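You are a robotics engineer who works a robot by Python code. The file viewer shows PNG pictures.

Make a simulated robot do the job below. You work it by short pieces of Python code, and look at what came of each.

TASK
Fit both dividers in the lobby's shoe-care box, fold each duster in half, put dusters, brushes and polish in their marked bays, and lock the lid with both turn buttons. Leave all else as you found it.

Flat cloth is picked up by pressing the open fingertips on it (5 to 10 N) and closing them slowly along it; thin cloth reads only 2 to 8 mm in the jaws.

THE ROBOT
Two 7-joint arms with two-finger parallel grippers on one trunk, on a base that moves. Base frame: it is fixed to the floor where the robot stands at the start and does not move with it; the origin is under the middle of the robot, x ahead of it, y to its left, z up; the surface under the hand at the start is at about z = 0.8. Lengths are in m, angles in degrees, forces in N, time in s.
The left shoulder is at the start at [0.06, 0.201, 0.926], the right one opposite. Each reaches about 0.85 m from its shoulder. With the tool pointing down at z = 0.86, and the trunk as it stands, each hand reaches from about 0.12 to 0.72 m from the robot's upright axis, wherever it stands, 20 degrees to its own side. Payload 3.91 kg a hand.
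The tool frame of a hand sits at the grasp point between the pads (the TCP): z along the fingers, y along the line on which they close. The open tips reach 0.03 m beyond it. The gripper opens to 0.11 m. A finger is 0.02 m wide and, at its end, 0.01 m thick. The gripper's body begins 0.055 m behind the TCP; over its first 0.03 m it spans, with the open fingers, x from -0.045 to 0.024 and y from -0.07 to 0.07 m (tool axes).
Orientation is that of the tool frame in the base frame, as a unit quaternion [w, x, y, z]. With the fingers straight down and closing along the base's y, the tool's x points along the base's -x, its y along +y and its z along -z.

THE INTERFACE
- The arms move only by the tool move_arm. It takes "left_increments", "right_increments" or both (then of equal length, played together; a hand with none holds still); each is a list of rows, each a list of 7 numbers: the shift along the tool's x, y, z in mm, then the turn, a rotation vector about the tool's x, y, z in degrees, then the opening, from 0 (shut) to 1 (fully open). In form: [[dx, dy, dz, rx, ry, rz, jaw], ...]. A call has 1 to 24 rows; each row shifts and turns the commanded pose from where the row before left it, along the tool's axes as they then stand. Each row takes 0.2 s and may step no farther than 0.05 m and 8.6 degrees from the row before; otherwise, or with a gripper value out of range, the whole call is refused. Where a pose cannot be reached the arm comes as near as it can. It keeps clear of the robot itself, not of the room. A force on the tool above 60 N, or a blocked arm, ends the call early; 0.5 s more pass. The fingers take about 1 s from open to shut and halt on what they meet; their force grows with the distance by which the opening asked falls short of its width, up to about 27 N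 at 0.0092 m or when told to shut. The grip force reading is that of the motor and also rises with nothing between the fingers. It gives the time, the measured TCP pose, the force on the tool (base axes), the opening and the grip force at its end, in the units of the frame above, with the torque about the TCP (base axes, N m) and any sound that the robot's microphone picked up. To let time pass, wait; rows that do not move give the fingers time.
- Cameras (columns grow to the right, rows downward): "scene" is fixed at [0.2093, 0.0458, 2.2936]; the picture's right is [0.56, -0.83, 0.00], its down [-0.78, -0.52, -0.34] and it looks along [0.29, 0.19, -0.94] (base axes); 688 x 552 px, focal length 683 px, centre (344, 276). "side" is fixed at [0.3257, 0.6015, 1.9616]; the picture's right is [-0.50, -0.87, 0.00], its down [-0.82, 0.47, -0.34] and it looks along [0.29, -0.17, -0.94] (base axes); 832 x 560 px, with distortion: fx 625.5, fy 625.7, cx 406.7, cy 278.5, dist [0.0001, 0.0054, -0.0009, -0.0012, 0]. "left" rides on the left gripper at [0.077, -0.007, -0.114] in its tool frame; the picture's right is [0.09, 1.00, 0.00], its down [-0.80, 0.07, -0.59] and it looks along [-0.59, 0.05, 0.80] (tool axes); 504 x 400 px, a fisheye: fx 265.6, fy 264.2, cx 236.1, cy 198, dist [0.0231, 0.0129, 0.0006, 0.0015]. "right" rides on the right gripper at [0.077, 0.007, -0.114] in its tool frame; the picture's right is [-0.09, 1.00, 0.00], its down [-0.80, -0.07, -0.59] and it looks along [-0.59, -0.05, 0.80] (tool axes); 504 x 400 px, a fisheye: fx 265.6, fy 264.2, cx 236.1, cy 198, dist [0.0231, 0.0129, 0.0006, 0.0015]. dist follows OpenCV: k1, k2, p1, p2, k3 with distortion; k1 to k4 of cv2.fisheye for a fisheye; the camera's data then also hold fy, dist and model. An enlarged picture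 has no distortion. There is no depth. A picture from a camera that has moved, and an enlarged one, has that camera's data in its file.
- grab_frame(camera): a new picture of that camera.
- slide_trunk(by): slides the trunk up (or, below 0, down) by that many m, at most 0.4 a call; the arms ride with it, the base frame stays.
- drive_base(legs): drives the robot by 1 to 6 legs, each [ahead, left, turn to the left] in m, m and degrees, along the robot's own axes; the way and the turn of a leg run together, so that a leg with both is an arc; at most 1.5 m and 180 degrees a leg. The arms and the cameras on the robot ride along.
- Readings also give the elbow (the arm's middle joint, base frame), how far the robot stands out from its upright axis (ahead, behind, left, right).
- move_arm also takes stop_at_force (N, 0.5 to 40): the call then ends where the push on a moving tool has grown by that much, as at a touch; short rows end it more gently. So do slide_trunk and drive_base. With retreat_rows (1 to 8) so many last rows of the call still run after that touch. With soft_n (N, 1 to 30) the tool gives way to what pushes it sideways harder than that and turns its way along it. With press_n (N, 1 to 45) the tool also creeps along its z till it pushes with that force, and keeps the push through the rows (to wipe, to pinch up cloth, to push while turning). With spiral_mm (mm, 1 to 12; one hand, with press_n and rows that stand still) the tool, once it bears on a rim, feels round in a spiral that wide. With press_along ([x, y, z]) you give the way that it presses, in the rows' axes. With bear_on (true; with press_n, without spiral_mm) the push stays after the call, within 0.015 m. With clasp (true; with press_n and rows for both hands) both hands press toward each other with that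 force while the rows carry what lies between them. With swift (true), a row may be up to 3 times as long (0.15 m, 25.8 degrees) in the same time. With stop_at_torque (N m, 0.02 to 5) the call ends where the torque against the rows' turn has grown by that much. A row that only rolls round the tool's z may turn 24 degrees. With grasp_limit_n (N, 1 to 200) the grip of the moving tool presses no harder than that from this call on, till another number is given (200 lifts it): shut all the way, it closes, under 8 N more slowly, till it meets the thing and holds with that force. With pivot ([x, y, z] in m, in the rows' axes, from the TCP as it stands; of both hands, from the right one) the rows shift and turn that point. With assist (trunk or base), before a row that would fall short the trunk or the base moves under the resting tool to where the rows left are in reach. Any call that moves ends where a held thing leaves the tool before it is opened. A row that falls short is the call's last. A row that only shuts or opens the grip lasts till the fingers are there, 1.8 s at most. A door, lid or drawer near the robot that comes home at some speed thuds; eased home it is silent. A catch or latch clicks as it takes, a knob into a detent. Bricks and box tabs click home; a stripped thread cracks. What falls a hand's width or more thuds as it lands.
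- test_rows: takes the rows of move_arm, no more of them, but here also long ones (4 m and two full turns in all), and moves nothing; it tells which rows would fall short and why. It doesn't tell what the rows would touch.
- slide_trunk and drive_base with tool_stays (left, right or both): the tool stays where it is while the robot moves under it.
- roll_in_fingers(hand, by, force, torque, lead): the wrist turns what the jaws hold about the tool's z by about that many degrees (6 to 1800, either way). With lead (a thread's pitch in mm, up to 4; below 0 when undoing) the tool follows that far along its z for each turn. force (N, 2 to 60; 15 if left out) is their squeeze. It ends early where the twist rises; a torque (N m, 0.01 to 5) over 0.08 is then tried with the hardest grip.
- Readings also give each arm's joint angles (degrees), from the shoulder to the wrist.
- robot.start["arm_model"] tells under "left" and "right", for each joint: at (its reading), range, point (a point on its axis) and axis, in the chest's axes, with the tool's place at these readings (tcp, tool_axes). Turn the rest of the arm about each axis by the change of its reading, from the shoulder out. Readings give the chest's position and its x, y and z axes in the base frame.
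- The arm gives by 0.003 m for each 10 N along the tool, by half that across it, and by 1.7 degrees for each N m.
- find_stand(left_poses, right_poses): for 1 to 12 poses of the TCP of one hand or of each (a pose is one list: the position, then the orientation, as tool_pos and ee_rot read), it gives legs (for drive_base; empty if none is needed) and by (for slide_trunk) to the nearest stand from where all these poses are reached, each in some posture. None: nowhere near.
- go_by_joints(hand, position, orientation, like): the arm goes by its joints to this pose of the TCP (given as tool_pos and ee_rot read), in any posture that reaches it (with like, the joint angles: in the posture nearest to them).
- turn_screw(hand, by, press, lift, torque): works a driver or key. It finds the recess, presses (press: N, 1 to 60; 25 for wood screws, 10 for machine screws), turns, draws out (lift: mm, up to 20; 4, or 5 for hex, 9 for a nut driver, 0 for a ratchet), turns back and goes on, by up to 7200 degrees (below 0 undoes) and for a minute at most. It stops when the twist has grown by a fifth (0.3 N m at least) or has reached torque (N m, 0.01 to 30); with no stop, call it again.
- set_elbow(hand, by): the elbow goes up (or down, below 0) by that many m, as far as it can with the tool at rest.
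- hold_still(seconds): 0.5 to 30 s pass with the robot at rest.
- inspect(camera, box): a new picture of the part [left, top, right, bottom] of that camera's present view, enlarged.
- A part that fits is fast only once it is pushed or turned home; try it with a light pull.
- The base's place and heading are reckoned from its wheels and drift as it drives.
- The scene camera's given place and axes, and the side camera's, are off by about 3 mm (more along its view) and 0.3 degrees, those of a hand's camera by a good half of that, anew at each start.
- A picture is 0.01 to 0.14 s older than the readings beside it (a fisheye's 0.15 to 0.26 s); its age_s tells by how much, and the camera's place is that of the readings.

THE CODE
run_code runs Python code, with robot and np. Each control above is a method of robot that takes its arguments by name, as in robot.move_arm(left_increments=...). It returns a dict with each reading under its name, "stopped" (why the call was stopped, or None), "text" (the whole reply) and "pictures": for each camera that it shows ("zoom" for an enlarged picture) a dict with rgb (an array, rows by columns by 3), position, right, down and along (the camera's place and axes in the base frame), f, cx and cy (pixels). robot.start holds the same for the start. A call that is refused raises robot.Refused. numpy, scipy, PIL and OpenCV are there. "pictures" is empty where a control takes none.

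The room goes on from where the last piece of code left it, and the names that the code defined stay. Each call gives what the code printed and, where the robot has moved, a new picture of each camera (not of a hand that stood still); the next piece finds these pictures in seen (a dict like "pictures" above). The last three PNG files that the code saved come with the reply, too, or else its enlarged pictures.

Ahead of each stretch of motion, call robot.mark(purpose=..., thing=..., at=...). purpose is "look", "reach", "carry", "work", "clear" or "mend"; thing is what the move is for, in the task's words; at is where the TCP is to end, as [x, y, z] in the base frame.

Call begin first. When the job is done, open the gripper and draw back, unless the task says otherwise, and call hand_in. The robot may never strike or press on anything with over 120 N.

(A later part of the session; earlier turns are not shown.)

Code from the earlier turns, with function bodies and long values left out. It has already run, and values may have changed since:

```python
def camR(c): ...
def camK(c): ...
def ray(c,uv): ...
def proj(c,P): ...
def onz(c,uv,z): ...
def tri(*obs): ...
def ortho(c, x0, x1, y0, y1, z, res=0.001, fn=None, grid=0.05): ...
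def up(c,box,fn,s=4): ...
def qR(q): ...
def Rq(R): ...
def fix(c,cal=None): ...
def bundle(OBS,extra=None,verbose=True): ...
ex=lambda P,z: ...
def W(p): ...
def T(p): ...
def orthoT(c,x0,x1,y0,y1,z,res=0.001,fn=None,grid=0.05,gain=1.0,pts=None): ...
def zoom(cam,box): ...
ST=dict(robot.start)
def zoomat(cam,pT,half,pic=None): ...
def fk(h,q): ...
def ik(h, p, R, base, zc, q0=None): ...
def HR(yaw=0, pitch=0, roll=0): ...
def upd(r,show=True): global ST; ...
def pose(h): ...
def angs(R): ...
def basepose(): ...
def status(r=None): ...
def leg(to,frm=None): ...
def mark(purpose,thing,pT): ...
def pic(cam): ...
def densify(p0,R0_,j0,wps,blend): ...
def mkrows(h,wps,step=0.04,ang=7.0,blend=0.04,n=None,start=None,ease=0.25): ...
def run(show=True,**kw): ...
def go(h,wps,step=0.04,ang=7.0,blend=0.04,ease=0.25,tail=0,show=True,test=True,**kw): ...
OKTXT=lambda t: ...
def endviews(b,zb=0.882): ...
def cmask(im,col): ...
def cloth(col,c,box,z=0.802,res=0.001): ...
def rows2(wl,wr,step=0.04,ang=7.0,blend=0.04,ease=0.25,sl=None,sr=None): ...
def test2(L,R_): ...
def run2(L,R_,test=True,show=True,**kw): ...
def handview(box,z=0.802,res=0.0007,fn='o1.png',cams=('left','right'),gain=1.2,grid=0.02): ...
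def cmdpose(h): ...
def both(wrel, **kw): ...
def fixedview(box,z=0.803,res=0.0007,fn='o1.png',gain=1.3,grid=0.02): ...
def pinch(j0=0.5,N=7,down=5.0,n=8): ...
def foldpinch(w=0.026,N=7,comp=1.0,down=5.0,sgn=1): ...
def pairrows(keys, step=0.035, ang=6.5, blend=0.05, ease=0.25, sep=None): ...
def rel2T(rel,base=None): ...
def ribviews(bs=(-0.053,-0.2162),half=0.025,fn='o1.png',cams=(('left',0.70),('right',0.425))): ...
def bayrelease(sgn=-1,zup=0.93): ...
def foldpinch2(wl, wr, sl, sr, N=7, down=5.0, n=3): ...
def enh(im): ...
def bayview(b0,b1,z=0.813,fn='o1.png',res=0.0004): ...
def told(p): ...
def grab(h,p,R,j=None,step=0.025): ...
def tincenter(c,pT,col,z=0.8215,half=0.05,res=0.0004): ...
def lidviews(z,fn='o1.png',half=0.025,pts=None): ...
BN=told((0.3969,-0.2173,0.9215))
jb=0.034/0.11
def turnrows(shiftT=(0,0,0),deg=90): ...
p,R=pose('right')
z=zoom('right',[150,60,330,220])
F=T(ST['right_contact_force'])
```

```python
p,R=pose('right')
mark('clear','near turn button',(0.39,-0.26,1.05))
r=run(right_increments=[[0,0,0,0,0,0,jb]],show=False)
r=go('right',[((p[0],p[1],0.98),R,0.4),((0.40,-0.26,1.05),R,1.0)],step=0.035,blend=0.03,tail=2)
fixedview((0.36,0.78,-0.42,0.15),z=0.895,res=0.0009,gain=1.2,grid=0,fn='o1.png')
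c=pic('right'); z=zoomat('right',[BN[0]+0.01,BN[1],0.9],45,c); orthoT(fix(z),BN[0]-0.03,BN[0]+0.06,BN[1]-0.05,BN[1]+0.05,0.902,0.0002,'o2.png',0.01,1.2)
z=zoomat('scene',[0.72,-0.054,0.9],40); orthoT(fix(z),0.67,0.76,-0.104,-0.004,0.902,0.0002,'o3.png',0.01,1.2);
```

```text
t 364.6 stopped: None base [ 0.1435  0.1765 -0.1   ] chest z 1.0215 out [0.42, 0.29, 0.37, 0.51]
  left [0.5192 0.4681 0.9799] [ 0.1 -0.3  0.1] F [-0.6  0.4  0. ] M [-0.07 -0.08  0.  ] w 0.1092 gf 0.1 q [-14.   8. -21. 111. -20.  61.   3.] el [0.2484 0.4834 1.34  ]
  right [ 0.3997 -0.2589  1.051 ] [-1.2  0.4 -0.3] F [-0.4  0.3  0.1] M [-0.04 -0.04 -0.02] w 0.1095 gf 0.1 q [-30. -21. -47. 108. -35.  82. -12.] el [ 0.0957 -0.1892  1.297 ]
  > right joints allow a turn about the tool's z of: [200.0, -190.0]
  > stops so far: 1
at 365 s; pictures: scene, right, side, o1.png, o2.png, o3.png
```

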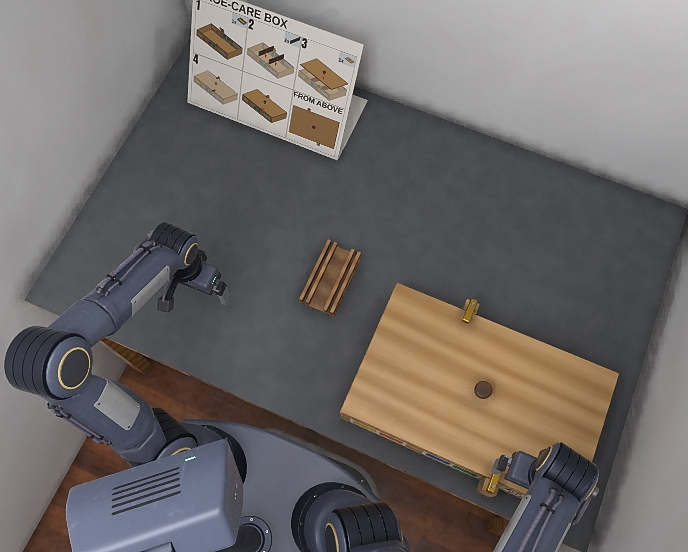

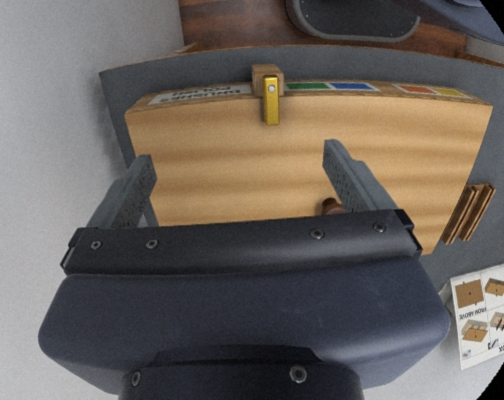

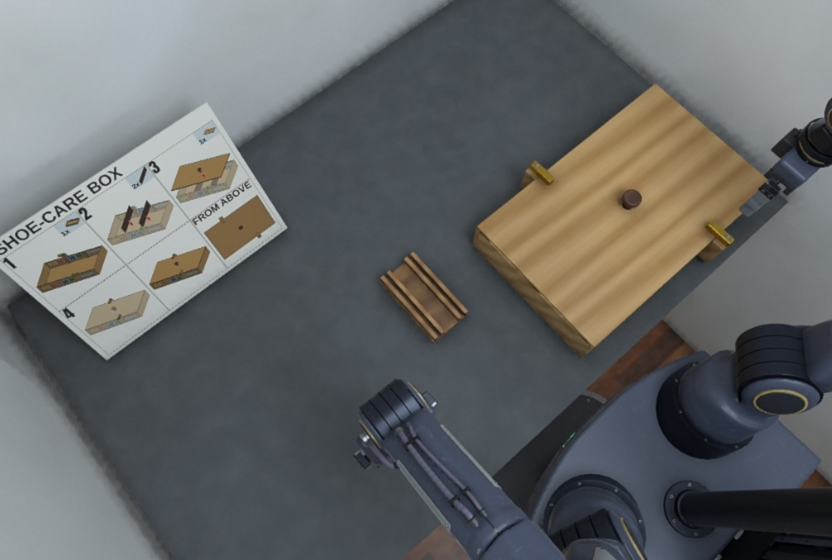

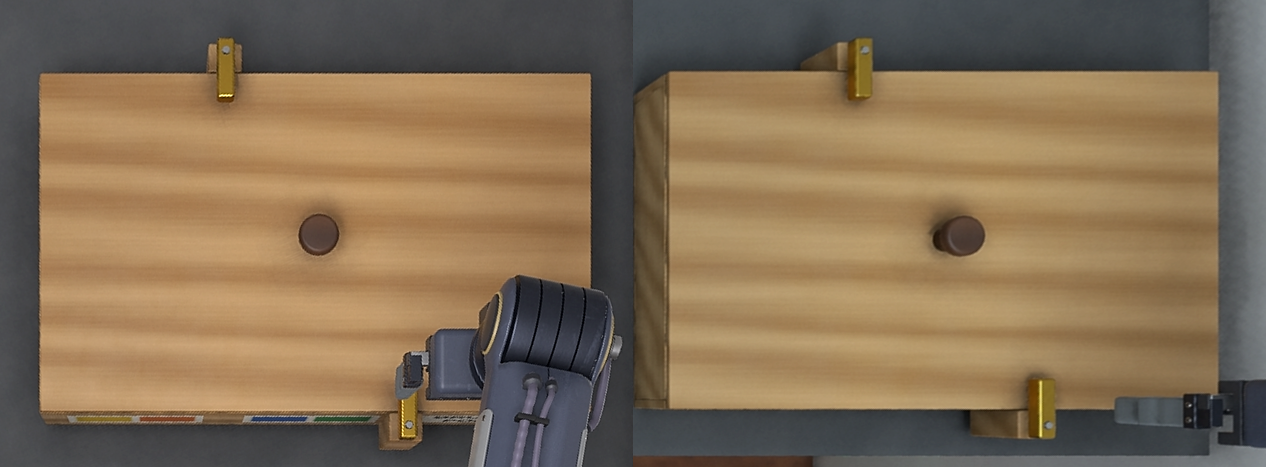

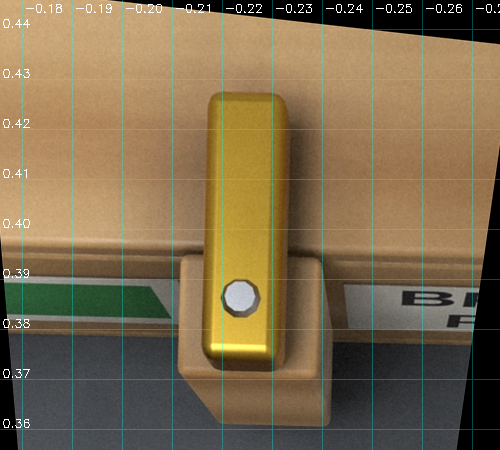

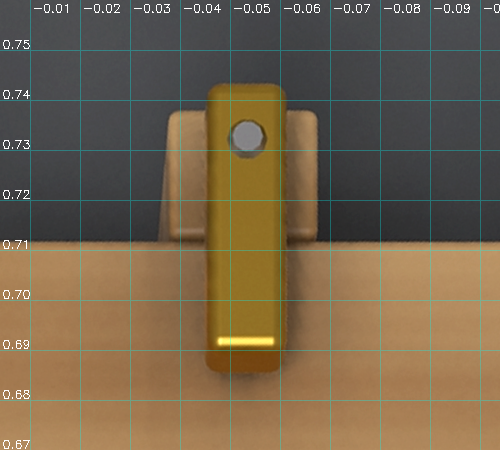

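```python
from PIL import Image
for c in ["scene","side"]:
    r = robot.grab_frame(camera=c)
    p = r["pictures"][c]
    Image.fromarray(p["rgb"]).save(f"/tmp/final_{c}.png")
print(r["text"][:1500])
```

```text
taken
at 365 s; pictures: final_scene.png, final_side.png
```

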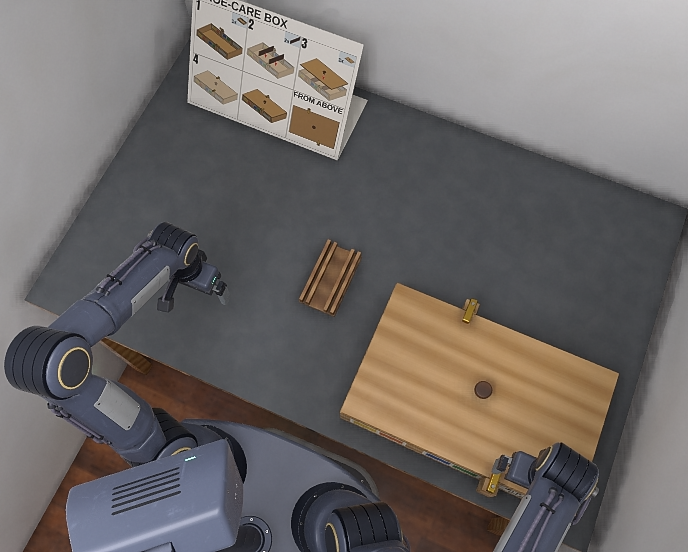

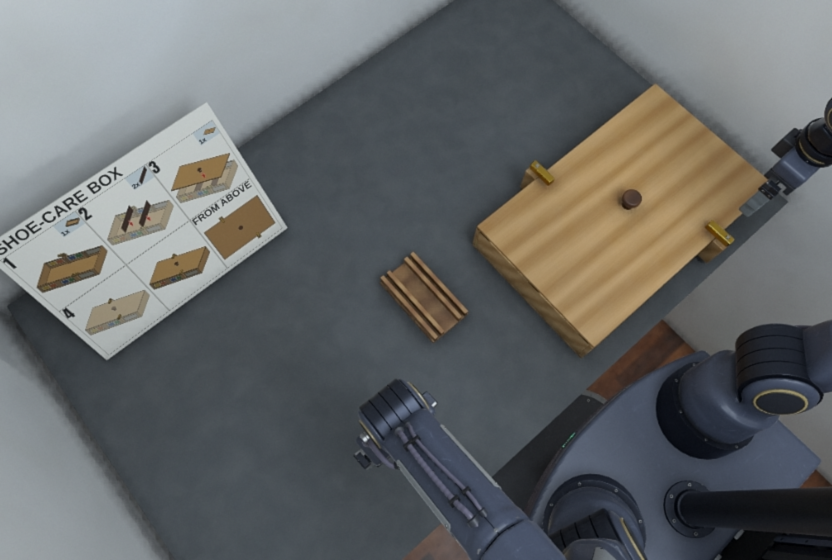

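Request:
hand_in()

```text
Handed in.
```

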